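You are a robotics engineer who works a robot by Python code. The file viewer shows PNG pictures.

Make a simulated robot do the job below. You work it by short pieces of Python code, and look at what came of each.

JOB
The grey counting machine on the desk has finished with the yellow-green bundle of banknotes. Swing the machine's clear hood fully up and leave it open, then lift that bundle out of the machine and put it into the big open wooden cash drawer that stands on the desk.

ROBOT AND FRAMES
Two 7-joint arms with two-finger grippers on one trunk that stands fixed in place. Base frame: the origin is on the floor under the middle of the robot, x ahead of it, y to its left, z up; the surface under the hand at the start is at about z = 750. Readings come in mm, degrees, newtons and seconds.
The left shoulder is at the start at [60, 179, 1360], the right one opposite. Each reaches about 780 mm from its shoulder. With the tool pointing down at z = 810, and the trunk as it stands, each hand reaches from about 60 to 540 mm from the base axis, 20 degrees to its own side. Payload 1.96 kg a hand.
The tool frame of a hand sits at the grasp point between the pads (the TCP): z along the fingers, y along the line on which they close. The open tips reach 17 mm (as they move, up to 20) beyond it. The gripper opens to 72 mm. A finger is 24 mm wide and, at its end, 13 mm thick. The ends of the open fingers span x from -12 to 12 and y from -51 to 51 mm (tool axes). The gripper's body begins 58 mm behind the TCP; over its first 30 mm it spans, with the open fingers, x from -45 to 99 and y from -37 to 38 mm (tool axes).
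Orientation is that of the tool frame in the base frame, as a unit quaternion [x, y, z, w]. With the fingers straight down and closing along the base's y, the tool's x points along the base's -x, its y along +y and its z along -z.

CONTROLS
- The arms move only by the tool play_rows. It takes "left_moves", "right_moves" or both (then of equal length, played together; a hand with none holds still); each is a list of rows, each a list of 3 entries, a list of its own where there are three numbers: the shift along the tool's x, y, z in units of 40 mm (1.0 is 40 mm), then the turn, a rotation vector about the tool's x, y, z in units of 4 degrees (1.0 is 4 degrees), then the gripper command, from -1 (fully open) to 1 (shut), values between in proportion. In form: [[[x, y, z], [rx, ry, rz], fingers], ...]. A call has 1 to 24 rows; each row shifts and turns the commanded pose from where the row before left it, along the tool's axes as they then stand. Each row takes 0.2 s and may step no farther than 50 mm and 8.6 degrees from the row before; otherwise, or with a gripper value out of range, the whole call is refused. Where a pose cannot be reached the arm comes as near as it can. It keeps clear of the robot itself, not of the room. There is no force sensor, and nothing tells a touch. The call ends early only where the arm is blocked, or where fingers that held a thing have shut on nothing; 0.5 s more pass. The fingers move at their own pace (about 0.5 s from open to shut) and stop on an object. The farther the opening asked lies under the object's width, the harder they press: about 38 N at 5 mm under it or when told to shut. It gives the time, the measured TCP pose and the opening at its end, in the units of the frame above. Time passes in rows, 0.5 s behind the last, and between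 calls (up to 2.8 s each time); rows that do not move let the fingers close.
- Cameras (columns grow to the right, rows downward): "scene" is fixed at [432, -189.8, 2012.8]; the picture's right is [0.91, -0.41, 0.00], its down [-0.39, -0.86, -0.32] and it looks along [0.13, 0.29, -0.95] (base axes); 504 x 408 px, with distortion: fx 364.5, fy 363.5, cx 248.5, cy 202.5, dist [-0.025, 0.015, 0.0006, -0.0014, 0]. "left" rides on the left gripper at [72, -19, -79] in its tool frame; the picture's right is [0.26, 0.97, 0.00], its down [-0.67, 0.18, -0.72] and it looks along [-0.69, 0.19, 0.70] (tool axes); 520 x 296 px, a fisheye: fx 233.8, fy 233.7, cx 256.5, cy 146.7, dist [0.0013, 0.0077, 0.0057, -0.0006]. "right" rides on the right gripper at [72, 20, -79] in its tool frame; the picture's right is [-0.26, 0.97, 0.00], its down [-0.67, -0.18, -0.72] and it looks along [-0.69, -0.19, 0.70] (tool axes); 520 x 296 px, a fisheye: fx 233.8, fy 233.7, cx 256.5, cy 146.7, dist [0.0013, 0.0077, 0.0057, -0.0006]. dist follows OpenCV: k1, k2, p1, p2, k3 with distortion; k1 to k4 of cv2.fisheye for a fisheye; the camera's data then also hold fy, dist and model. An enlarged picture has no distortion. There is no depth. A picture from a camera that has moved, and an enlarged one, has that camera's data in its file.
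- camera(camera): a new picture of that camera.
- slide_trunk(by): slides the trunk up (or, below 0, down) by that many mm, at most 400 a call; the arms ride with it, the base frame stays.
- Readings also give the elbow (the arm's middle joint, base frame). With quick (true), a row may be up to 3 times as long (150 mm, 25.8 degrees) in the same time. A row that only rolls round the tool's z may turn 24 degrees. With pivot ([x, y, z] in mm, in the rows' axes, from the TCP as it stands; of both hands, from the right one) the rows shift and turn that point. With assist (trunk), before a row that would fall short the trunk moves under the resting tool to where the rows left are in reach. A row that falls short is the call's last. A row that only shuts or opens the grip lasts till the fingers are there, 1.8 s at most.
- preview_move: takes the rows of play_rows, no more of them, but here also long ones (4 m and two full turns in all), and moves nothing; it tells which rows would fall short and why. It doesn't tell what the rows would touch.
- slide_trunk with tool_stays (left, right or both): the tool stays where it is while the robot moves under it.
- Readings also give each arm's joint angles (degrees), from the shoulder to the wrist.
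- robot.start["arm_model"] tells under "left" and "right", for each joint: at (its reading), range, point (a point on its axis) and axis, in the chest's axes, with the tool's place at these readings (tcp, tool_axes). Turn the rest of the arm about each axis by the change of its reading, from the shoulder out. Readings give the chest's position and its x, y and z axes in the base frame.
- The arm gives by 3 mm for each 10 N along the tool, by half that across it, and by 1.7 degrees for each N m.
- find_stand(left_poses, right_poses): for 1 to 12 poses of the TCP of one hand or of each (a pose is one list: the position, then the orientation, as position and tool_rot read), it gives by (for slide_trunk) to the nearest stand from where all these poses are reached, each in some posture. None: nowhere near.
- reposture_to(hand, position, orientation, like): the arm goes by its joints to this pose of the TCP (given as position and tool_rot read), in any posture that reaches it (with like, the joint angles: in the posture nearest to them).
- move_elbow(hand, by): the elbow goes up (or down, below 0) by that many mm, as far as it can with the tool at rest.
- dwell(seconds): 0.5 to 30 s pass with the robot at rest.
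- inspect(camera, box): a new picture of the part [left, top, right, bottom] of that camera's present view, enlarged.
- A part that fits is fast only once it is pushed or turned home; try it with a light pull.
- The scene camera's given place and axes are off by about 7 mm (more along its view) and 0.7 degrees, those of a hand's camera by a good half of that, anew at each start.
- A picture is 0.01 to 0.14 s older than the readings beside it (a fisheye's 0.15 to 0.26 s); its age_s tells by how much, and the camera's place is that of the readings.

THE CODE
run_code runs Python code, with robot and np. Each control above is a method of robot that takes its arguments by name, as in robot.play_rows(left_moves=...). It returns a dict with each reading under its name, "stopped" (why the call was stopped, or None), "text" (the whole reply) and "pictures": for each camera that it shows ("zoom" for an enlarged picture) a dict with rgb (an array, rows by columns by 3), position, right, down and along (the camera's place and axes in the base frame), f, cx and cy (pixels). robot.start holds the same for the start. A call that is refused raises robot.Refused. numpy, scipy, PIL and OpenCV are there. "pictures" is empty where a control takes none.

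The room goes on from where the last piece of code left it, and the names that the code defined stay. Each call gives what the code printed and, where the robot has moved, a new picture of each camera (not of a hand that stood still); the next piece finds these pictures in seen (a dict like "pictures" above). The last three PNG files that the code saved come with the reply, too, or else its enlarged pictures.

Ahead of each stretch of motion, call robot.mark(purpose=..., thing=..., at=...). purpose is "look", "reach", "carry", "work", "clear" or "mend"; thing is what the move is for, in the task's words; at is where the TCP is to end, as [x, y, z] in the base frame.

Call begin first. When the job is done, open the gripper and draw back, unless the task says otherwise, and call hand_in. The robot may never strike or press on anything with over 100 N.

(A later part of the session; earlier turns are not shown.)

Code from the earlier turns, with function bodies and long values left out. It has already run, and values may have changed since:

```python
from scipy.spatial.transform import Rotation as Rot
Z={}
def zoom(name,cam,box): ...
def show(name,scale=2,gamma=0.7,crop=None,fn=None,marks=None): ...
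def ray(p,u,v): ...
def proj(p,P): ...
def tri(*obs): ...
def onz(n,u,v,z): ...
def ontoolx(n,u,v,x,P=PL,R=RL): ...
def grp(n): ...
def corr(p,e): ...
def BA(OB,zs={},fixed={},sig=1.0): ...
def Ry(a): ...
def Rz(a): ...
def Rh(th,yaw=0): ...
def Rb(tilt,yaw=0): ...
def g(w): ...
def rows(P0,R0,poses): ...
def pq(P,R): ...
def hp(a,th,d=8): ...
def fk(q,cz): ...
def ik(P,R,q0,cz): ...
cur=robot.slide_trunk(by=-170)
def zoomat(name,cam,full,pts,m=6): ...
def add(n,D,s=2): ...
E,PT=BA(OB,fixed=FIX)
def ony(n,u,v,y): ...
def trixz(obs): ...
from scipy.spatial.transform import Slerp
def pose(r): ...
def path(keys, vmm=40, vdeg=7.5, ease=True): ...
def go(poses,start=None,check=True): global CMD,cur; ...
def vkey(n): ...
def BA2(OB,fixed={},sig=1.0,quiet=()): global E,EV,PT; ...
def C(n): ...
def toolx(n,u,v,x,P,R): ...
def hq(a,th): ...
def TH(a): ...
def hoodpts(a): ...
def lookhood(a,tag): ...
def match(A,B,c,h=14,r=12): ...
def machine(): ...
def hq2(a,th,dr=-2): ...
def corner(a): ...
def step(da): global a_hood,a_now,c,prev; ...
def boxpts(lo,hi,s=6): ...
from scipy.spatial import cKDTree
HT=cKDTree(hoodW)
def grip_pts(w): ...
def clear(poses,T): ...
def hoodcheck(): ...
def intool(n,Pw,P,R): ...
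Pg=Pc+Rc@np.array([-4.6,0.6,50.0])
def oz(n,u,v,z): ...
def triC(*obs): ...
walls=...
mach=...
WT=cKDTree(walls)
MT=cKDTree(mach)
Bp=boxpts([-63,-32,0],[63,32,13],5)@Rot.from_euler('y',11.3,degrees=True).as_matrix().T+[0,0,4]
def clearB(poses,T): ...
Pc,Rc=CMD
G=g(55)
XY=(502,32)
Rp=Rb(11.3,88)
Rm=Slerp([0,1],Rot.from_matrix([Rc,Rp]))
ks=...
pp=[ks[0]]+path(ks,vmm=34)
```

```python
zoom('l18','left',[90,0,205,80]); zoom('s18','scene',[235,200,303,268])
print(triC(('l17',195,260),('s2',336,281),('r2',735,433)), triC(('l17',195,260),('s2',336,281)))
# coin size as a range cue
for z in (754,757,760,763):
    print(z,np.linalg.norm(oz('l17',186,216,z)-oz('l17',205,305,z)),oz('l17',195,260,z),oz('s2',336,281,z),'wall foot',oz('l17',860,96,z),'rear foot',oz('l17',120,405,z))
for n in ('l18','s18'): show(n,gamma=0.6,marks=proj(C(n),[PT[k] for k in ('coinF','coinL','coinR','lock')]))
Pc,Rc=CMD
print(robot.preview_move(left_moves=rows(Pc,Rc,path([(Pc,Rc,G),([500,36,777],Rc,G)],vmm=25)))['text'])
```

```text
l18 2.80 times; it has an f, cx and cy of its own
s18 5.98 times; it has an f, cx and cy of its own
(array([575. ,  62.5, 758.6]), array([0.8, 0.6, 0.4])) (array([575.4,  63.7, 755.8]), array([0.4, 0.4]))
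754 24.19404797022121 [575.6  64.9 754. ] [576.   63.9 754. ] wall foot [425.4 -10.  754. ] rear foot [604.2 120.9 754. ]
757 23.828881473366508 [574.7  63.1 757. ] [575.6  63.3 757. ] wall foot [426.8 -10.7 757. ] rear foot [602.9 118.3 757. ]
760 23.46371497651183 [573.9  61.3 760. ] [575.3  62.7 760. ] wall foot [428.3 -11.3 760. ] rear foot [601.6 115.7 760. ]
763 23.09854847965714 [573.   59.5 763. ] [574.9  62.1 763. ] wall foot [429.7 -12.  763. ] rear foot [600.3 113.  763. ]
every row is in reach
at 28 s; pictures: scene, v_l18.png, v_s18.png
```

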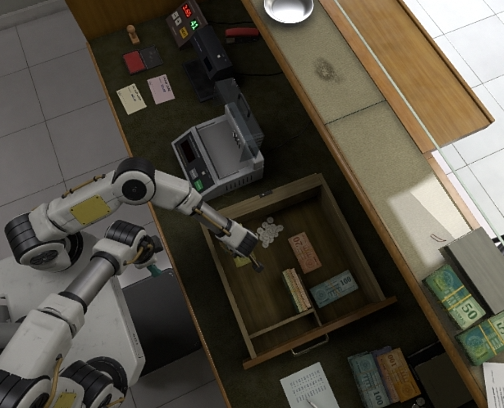

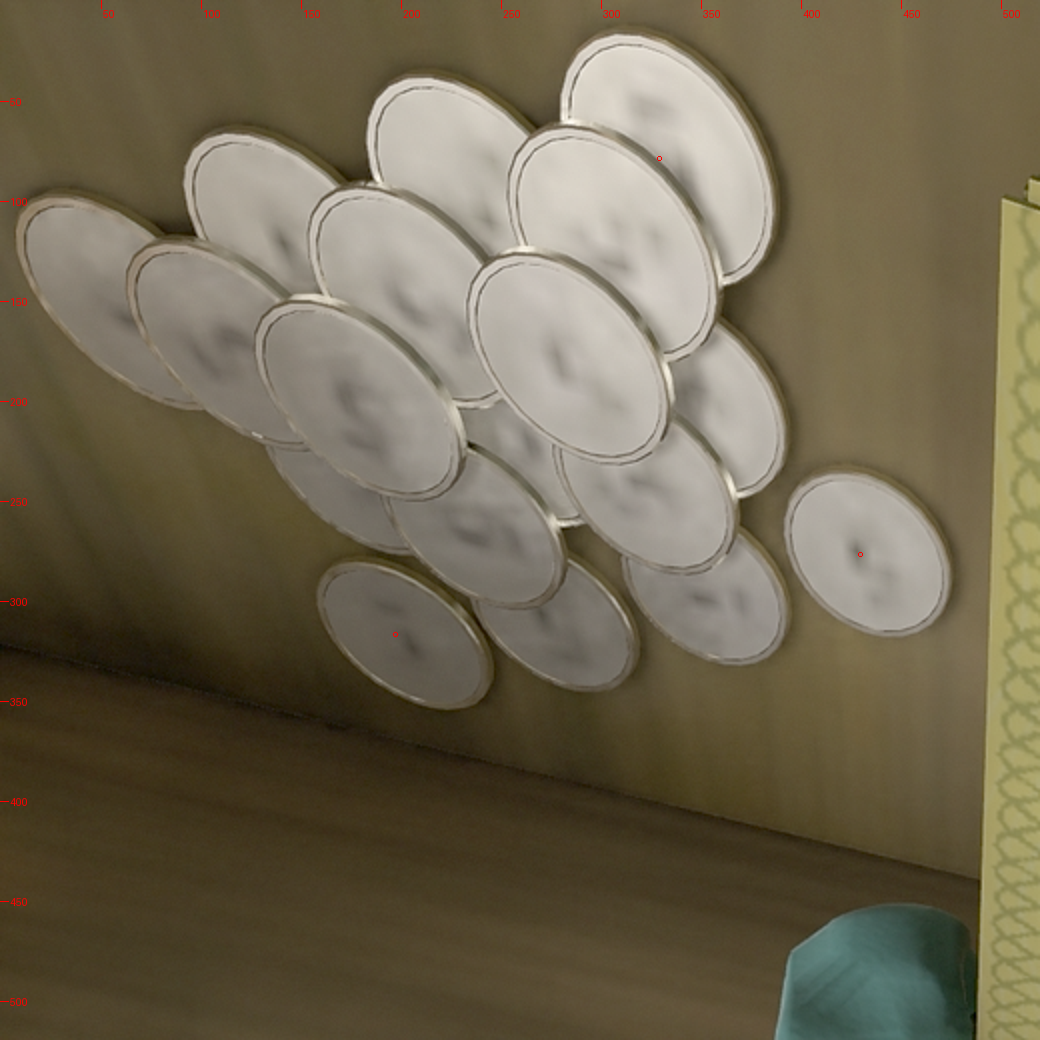

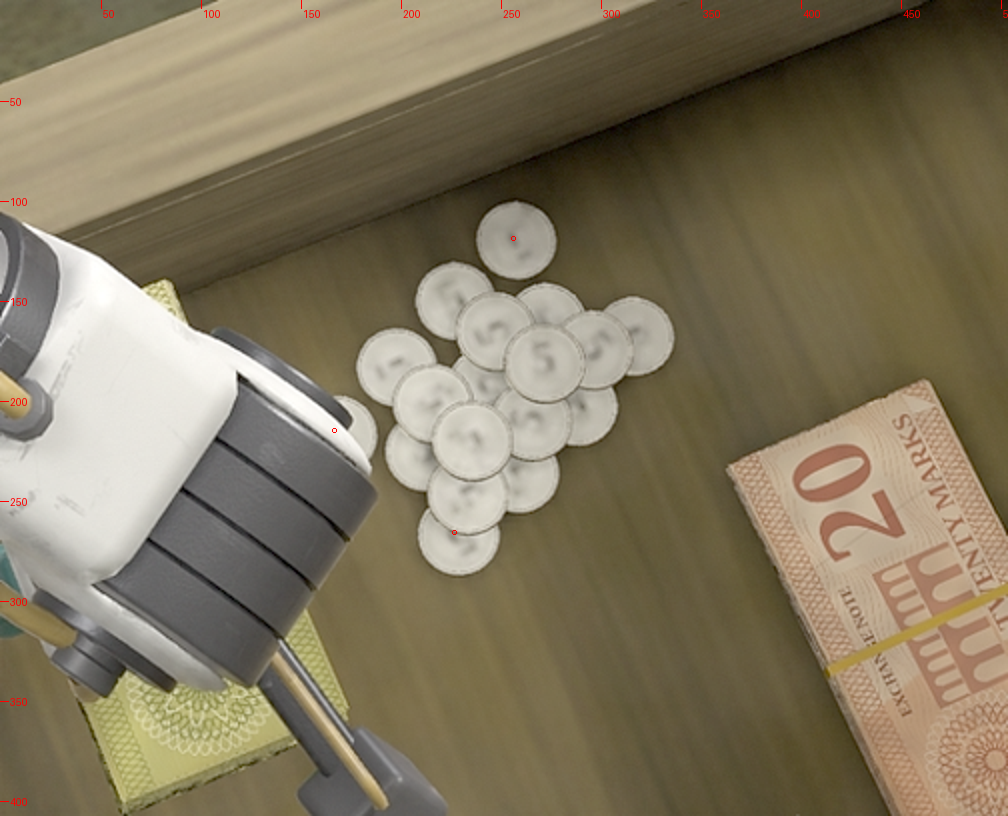

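```python
zs=[880,856,830,807,792,783,779]
pp=[(np.array([np.interp(z,[779,892],[499,Pc[0]]),np.interp(z,[779,892],[35,Pc[1]]),z]),Rc,G) for z in zs]
go(pp,start=CMD)
Z['left3']=robot.camera(camera='left')['pictures']['left']
zoom('l19','left',[140,0,400,230]); print('slip',match(Z['l16'],Z['l19'],(284,205),h=25,r=30),match(Z['l16'],Z['l19'],(218,372),h=18,r=30))
zoom('l20','left',[20,60,200,190]); zoom('s20','scene',[90,150,330,345])
for n in ('l19','l20','s20'): show(n,gamma=0.6,marks=proj(C(n),[PT[k] for k in ('coinF','coinL','coinR','lock')]))
```

```text
t: 30.2
left_position: [498.4, 36.4, 779.4]
left_tool_rot: [-0.69, 0.717, 0.069, 0.072]
left_grip_width: 65.4
left_joint angles: [1.4, 86.9, 37.6, 68.3, 110.2, -53.6, -33.4]
left_elbow: [331.7, 164.2, 1178.9]
right_position: [274.0, 49.9, 1117.1]
right_tool_rot: [0.0, 1.0, 0.0, 0.0]
right_grip_width: 72.1
right_joint angles: [-37.7, 0.6, 9.6, 125.1, -0.2, 54.4, 47.3]
right_elbow: [84.8, -150.8, 1460.8]
left joints allow a turn about the tool's z of: [140.0, -70.0]
trunk travel left (down, up): [-735.0, 255.0]
chest position: [2.5, 0.1, 1190.0]
chest axes: [[1.0, 0.0, -0.0018], [0.0, 1.0, -0.0001], [0.0018, 0.0001, 1.0]]
rows 7 err [-0.6  1.4  0.4] [ 0.14 -0.03 -0.2 ]
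l19 1.51 times; it has an f, cx and cy of its own
slip (array([0.2, 0. ]), 0.97) (array([0.3, 0. ]), 0.95)
l20 1.57 times; it has an f, cx and cy of its own
s20 2.08 times; it has an f, cx and cy of its own
at 30 s; pictures: scene, left, v_l19.png, v_l20.png, v_s20.png
```

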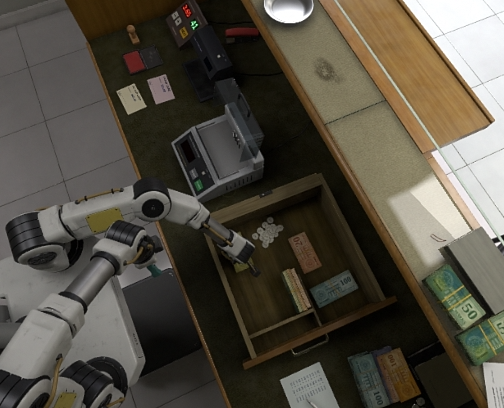

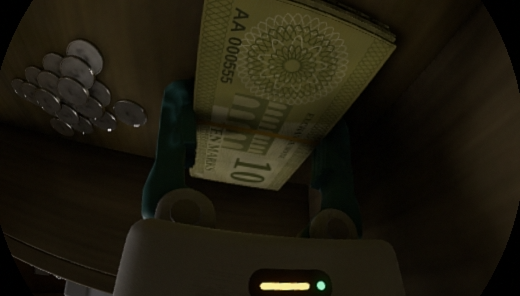

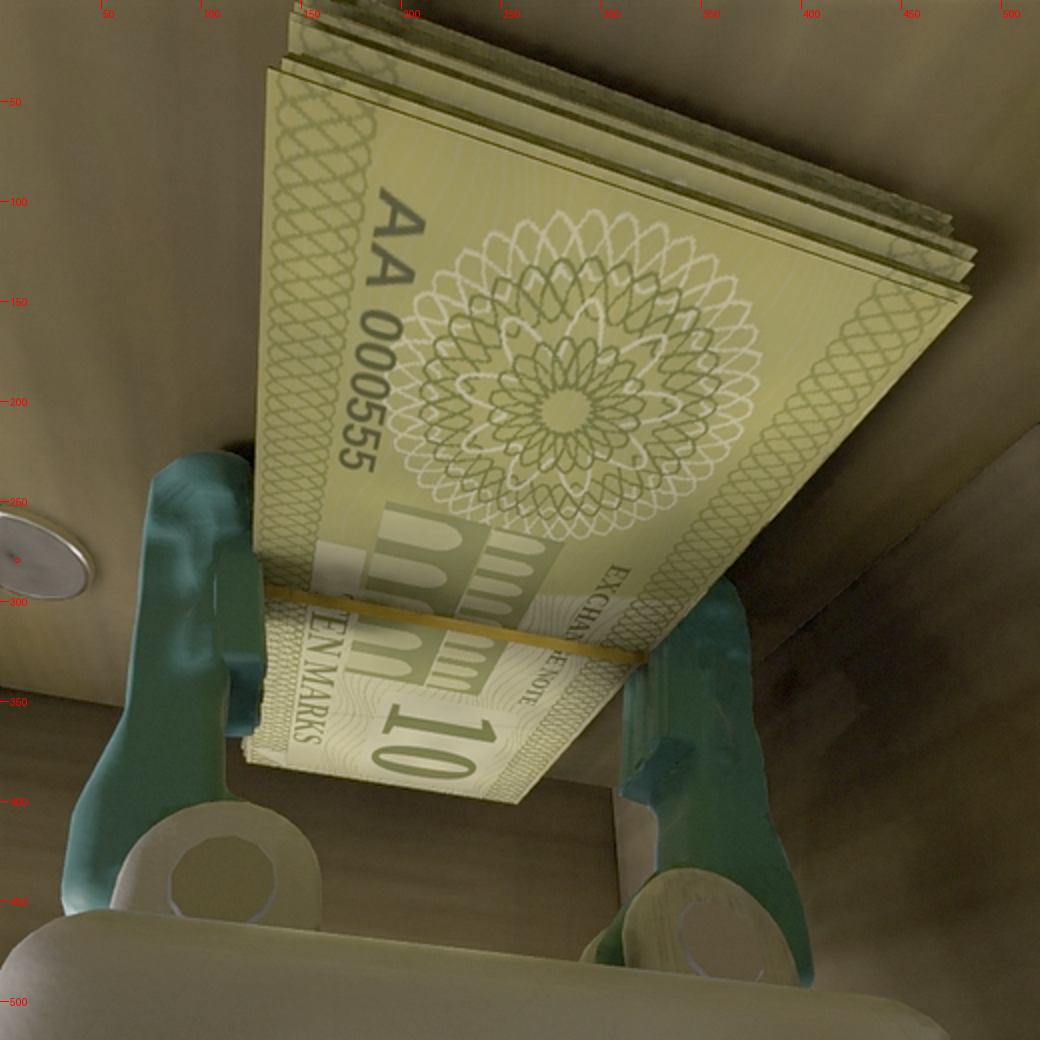

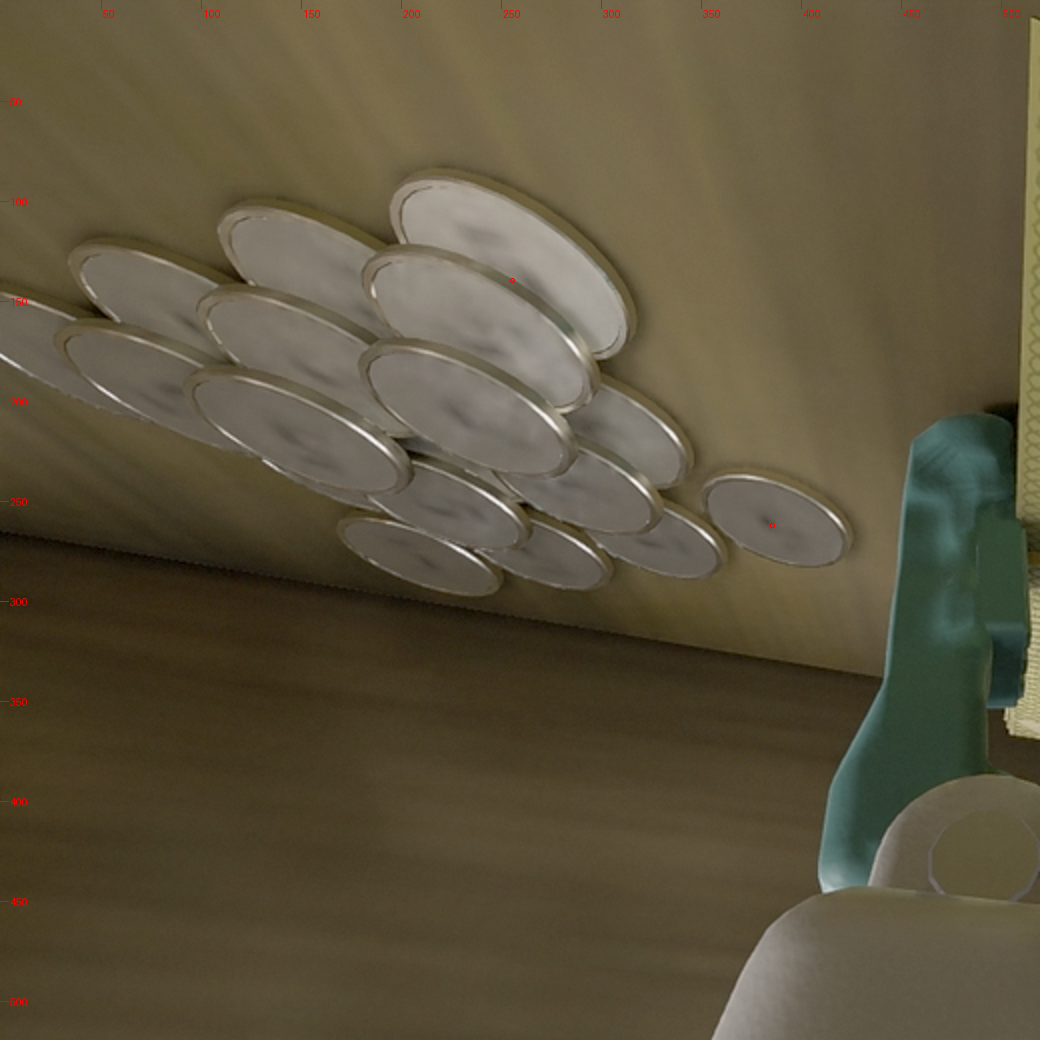

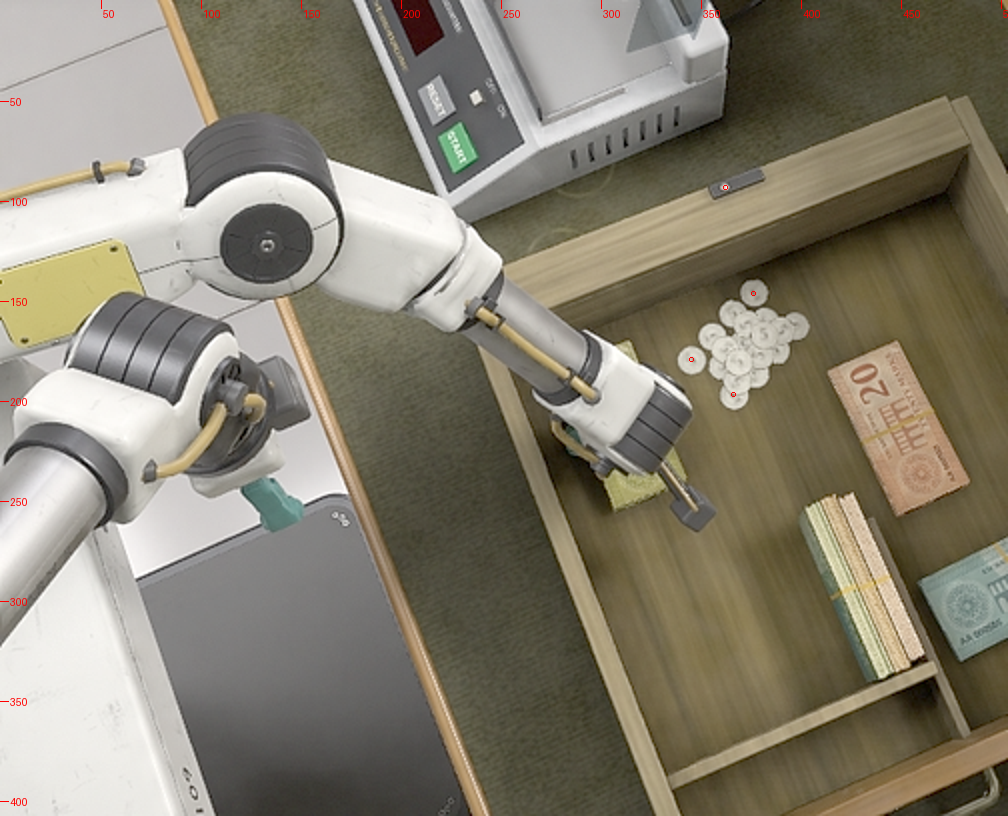

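```python
print(triC(('l18',867,554),('l20',777,521)),triC(('l18',405,636),('l20',419,555)),triC(('l20',777,521),('s2',336,281)))
P6,R6=pose(cur); print('bundle bottom',(P6+Bp@R6.T)[:,2].min(),'tips',(P6+R6@[10,40,18])[2])
```

```text
(array([574.9,  62.9, 757.9]), array([0.3, 0.3])) (array([648. ,  93.6, 758.7]), array([0.6, 0.6])) (array([575.5,  63.2, 757.5]), array([0.1, 0.1]))
bundle bottom 762.3059951618051 tips 759.7570001619782
at 30 s; pictures: none, as the robot has not moved
```

```python
Pc,Rc=CMD
go([(Pc+[0,0,-3.3],Rc,G)],start=CMD)
Pc,Rc=CMD
robot.mark(purpose='clear',thing='yellow-green bundle of banknotes',at=[480,70,980])
up=[(Pc,Rc,-1),(Pc+[0,0,6],Rc,-1),(Pc+[0,0,22],Rc,-1),(Pc+[0,0,52],Rc,-1),(Pc+[0,1,90],Rc,-1),(Pc+[-4,8,130],Rc,-1),(Pc+[-11,20,166],Rc,-1),(Pc+[-17,31,192],Rc,-1),(Pc+[-19,35,204],Rc,-1)]
print(clear(up,WT))
if not cur['stopped']: go(up,start=CMD)
hoodcheck(); machine()
zoom('s21','scene',[190,160,410,380]); show('s21'); show('sm')
print('drawer things',[match(Z['s2'],Z['s21'],c_) for c_ in [(188,63),(192,135),(260,170),(243,240),(315,238),(270,345)]])
```

```text
t: 30.7
left_position: [498.0, 36.9, 778.2]
left_tool_rot: [-0.69, 0.717, 0.069, 0.072]
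left_grip_width: 65.4
left_joint angles: [1.3, 87.3, 37.5, 67.9, 110.1, -53.5, -33.4]
left_elbow: [332.4, 165.6, 1174.1]
right_position: [273.7, 49.9, 1117.2]
right_tool_rot: [0.0, 1.0, 0.0, 0.0]
right_grip_width: 72.1
right_joint angles: [-37.7, 0.6, 9.6, 125.1, -0.2, 54.4, 47.3]
right_elbow: [86.1, -150.1, 1459.6]
left joints allow a turn about the tool's z of: [140.0, -70.0]
trunk travel left (down, up): [-735.0, 255.0]
chest position: [2.1, 0.2, 1190.1]
chest axes: [[1.0, 0.0, -0.0014], [0.0, 1.0, -0.0001], [0.0014, 0.0001, 1.0]]
rows 1 err [-1.   1.9  2.5] [ 0.14 -0.03 -0.2 ]
[20.9 20.8 20.8 20.8 20.9 24.4 54.6 79.8 91.7]
t: 33.4
left_position: [477.1, 70.4, 979.2]
left_tool_rot: [-0.69, 0.717, 0.068, 0.072]
left_grip_width: 72.3
left_joint angles: [18.0, 54.1, 49.9, 96.7, 121.7, -63.1, -36.1]
left_elbow: [287.5, 223.6, 1329.3]
right_position: [274.1, 50.1, 1117.1]
right_tool_rot: [0.0, 1.0, -0.001, 0.0]
right_grip_width: 72.1
right_joint angles: [-37.6, 0.6, 9.6, 125.0, -0.1, 54.4, 47.3]
right_elbow: [86.1, -150.1, 1459.6]
left joints allow a turn about the tool's z of: [140.0, -220.0]
trunk travel left (down, up): [-735.0, 255.0]
chest position: [2.2, 0.4, 1189.9]
chest axes: [[1.0, 0.0, -0.0015], [0.0, 1.0, -0.0003], [0.0015, 0.0003, 1.0]]
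rows 9 err [-2.9  0.4 -0.5] [ 0.06 -0.11 -0.21]
sh 5.79 times; it has an f, cx and cy of its own
hood shift px (4.3/deg) [0. 0.] 0.98
sm 3.38 times; it has an f, cx and cy of its own
[(array([0., 0.]), 1.0), (array([0., 0.]), 1.0), (array([0., 0.]), 0.99), (array([0., 0.]), 1.0), (array([0., 0.]), 1.0)]
s21 1.84 times; it has an f, cx and cy of its own
drawer things [(array([0., 0.]), 1.0), (array([0., 0.]), 1.0), (array([0., 0.]), 0.99), (array([0., 0.]), 1.0), (array([0., 0.]), 1.0), (array([0., 0.]), 1.0)]
at 33 s; pictures: scene, left, v_s21.png, v_sm.png
```

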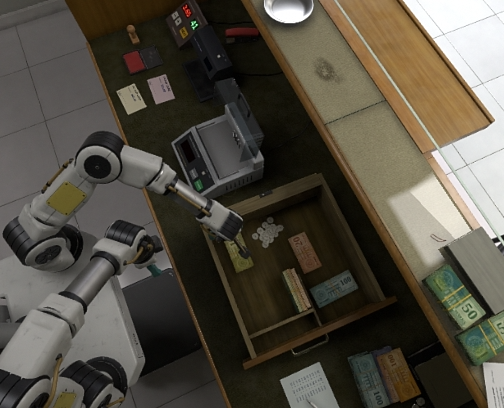

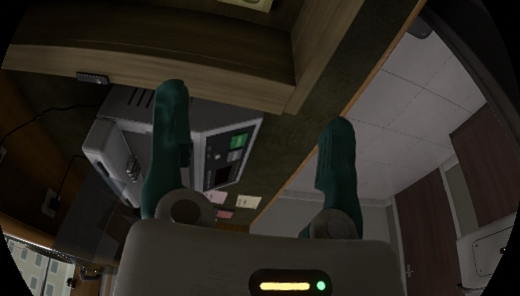

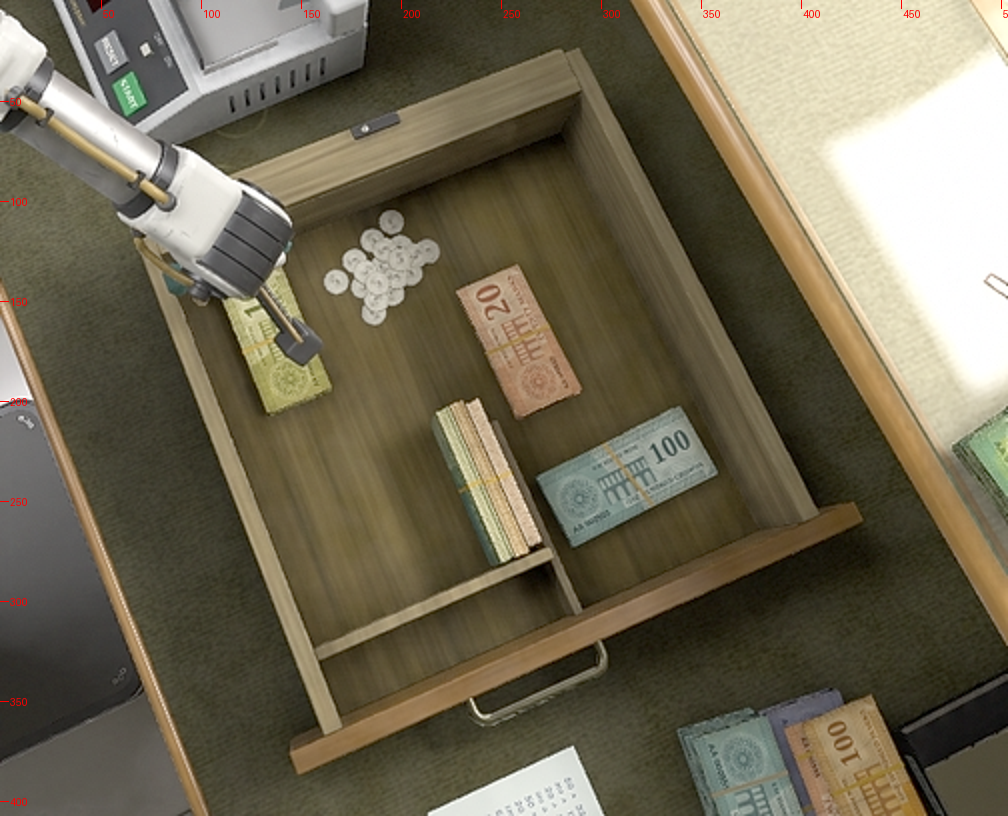

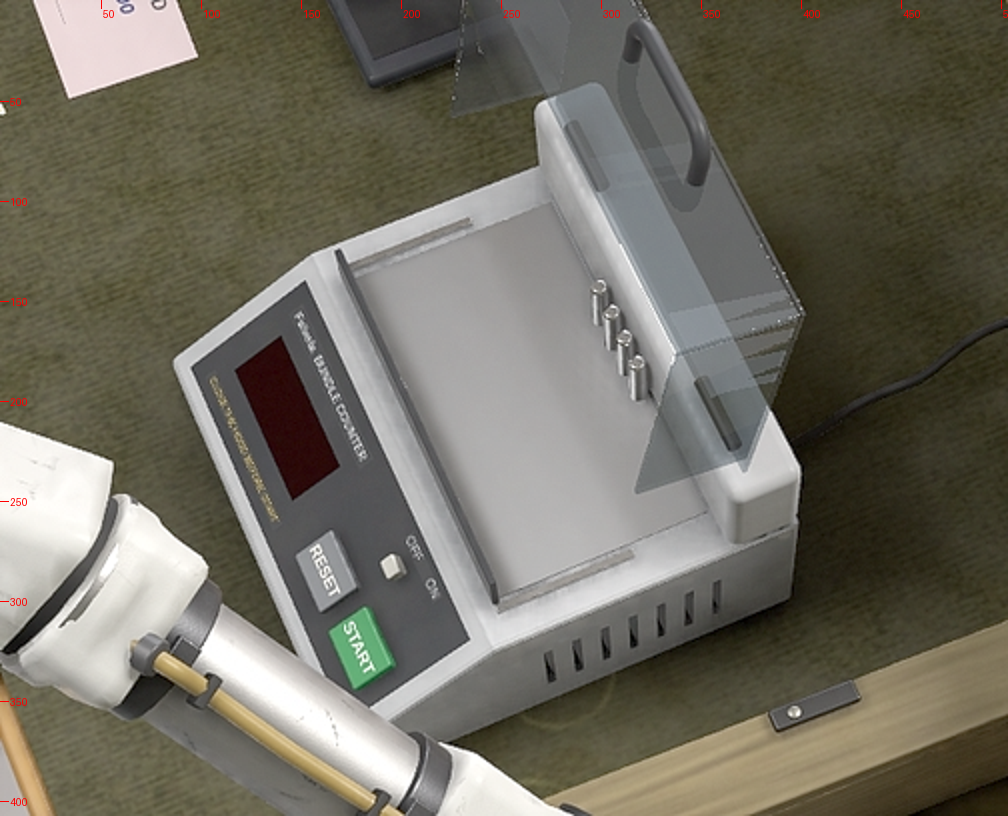

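Request:
hand_in()

```text
Handed in.
```

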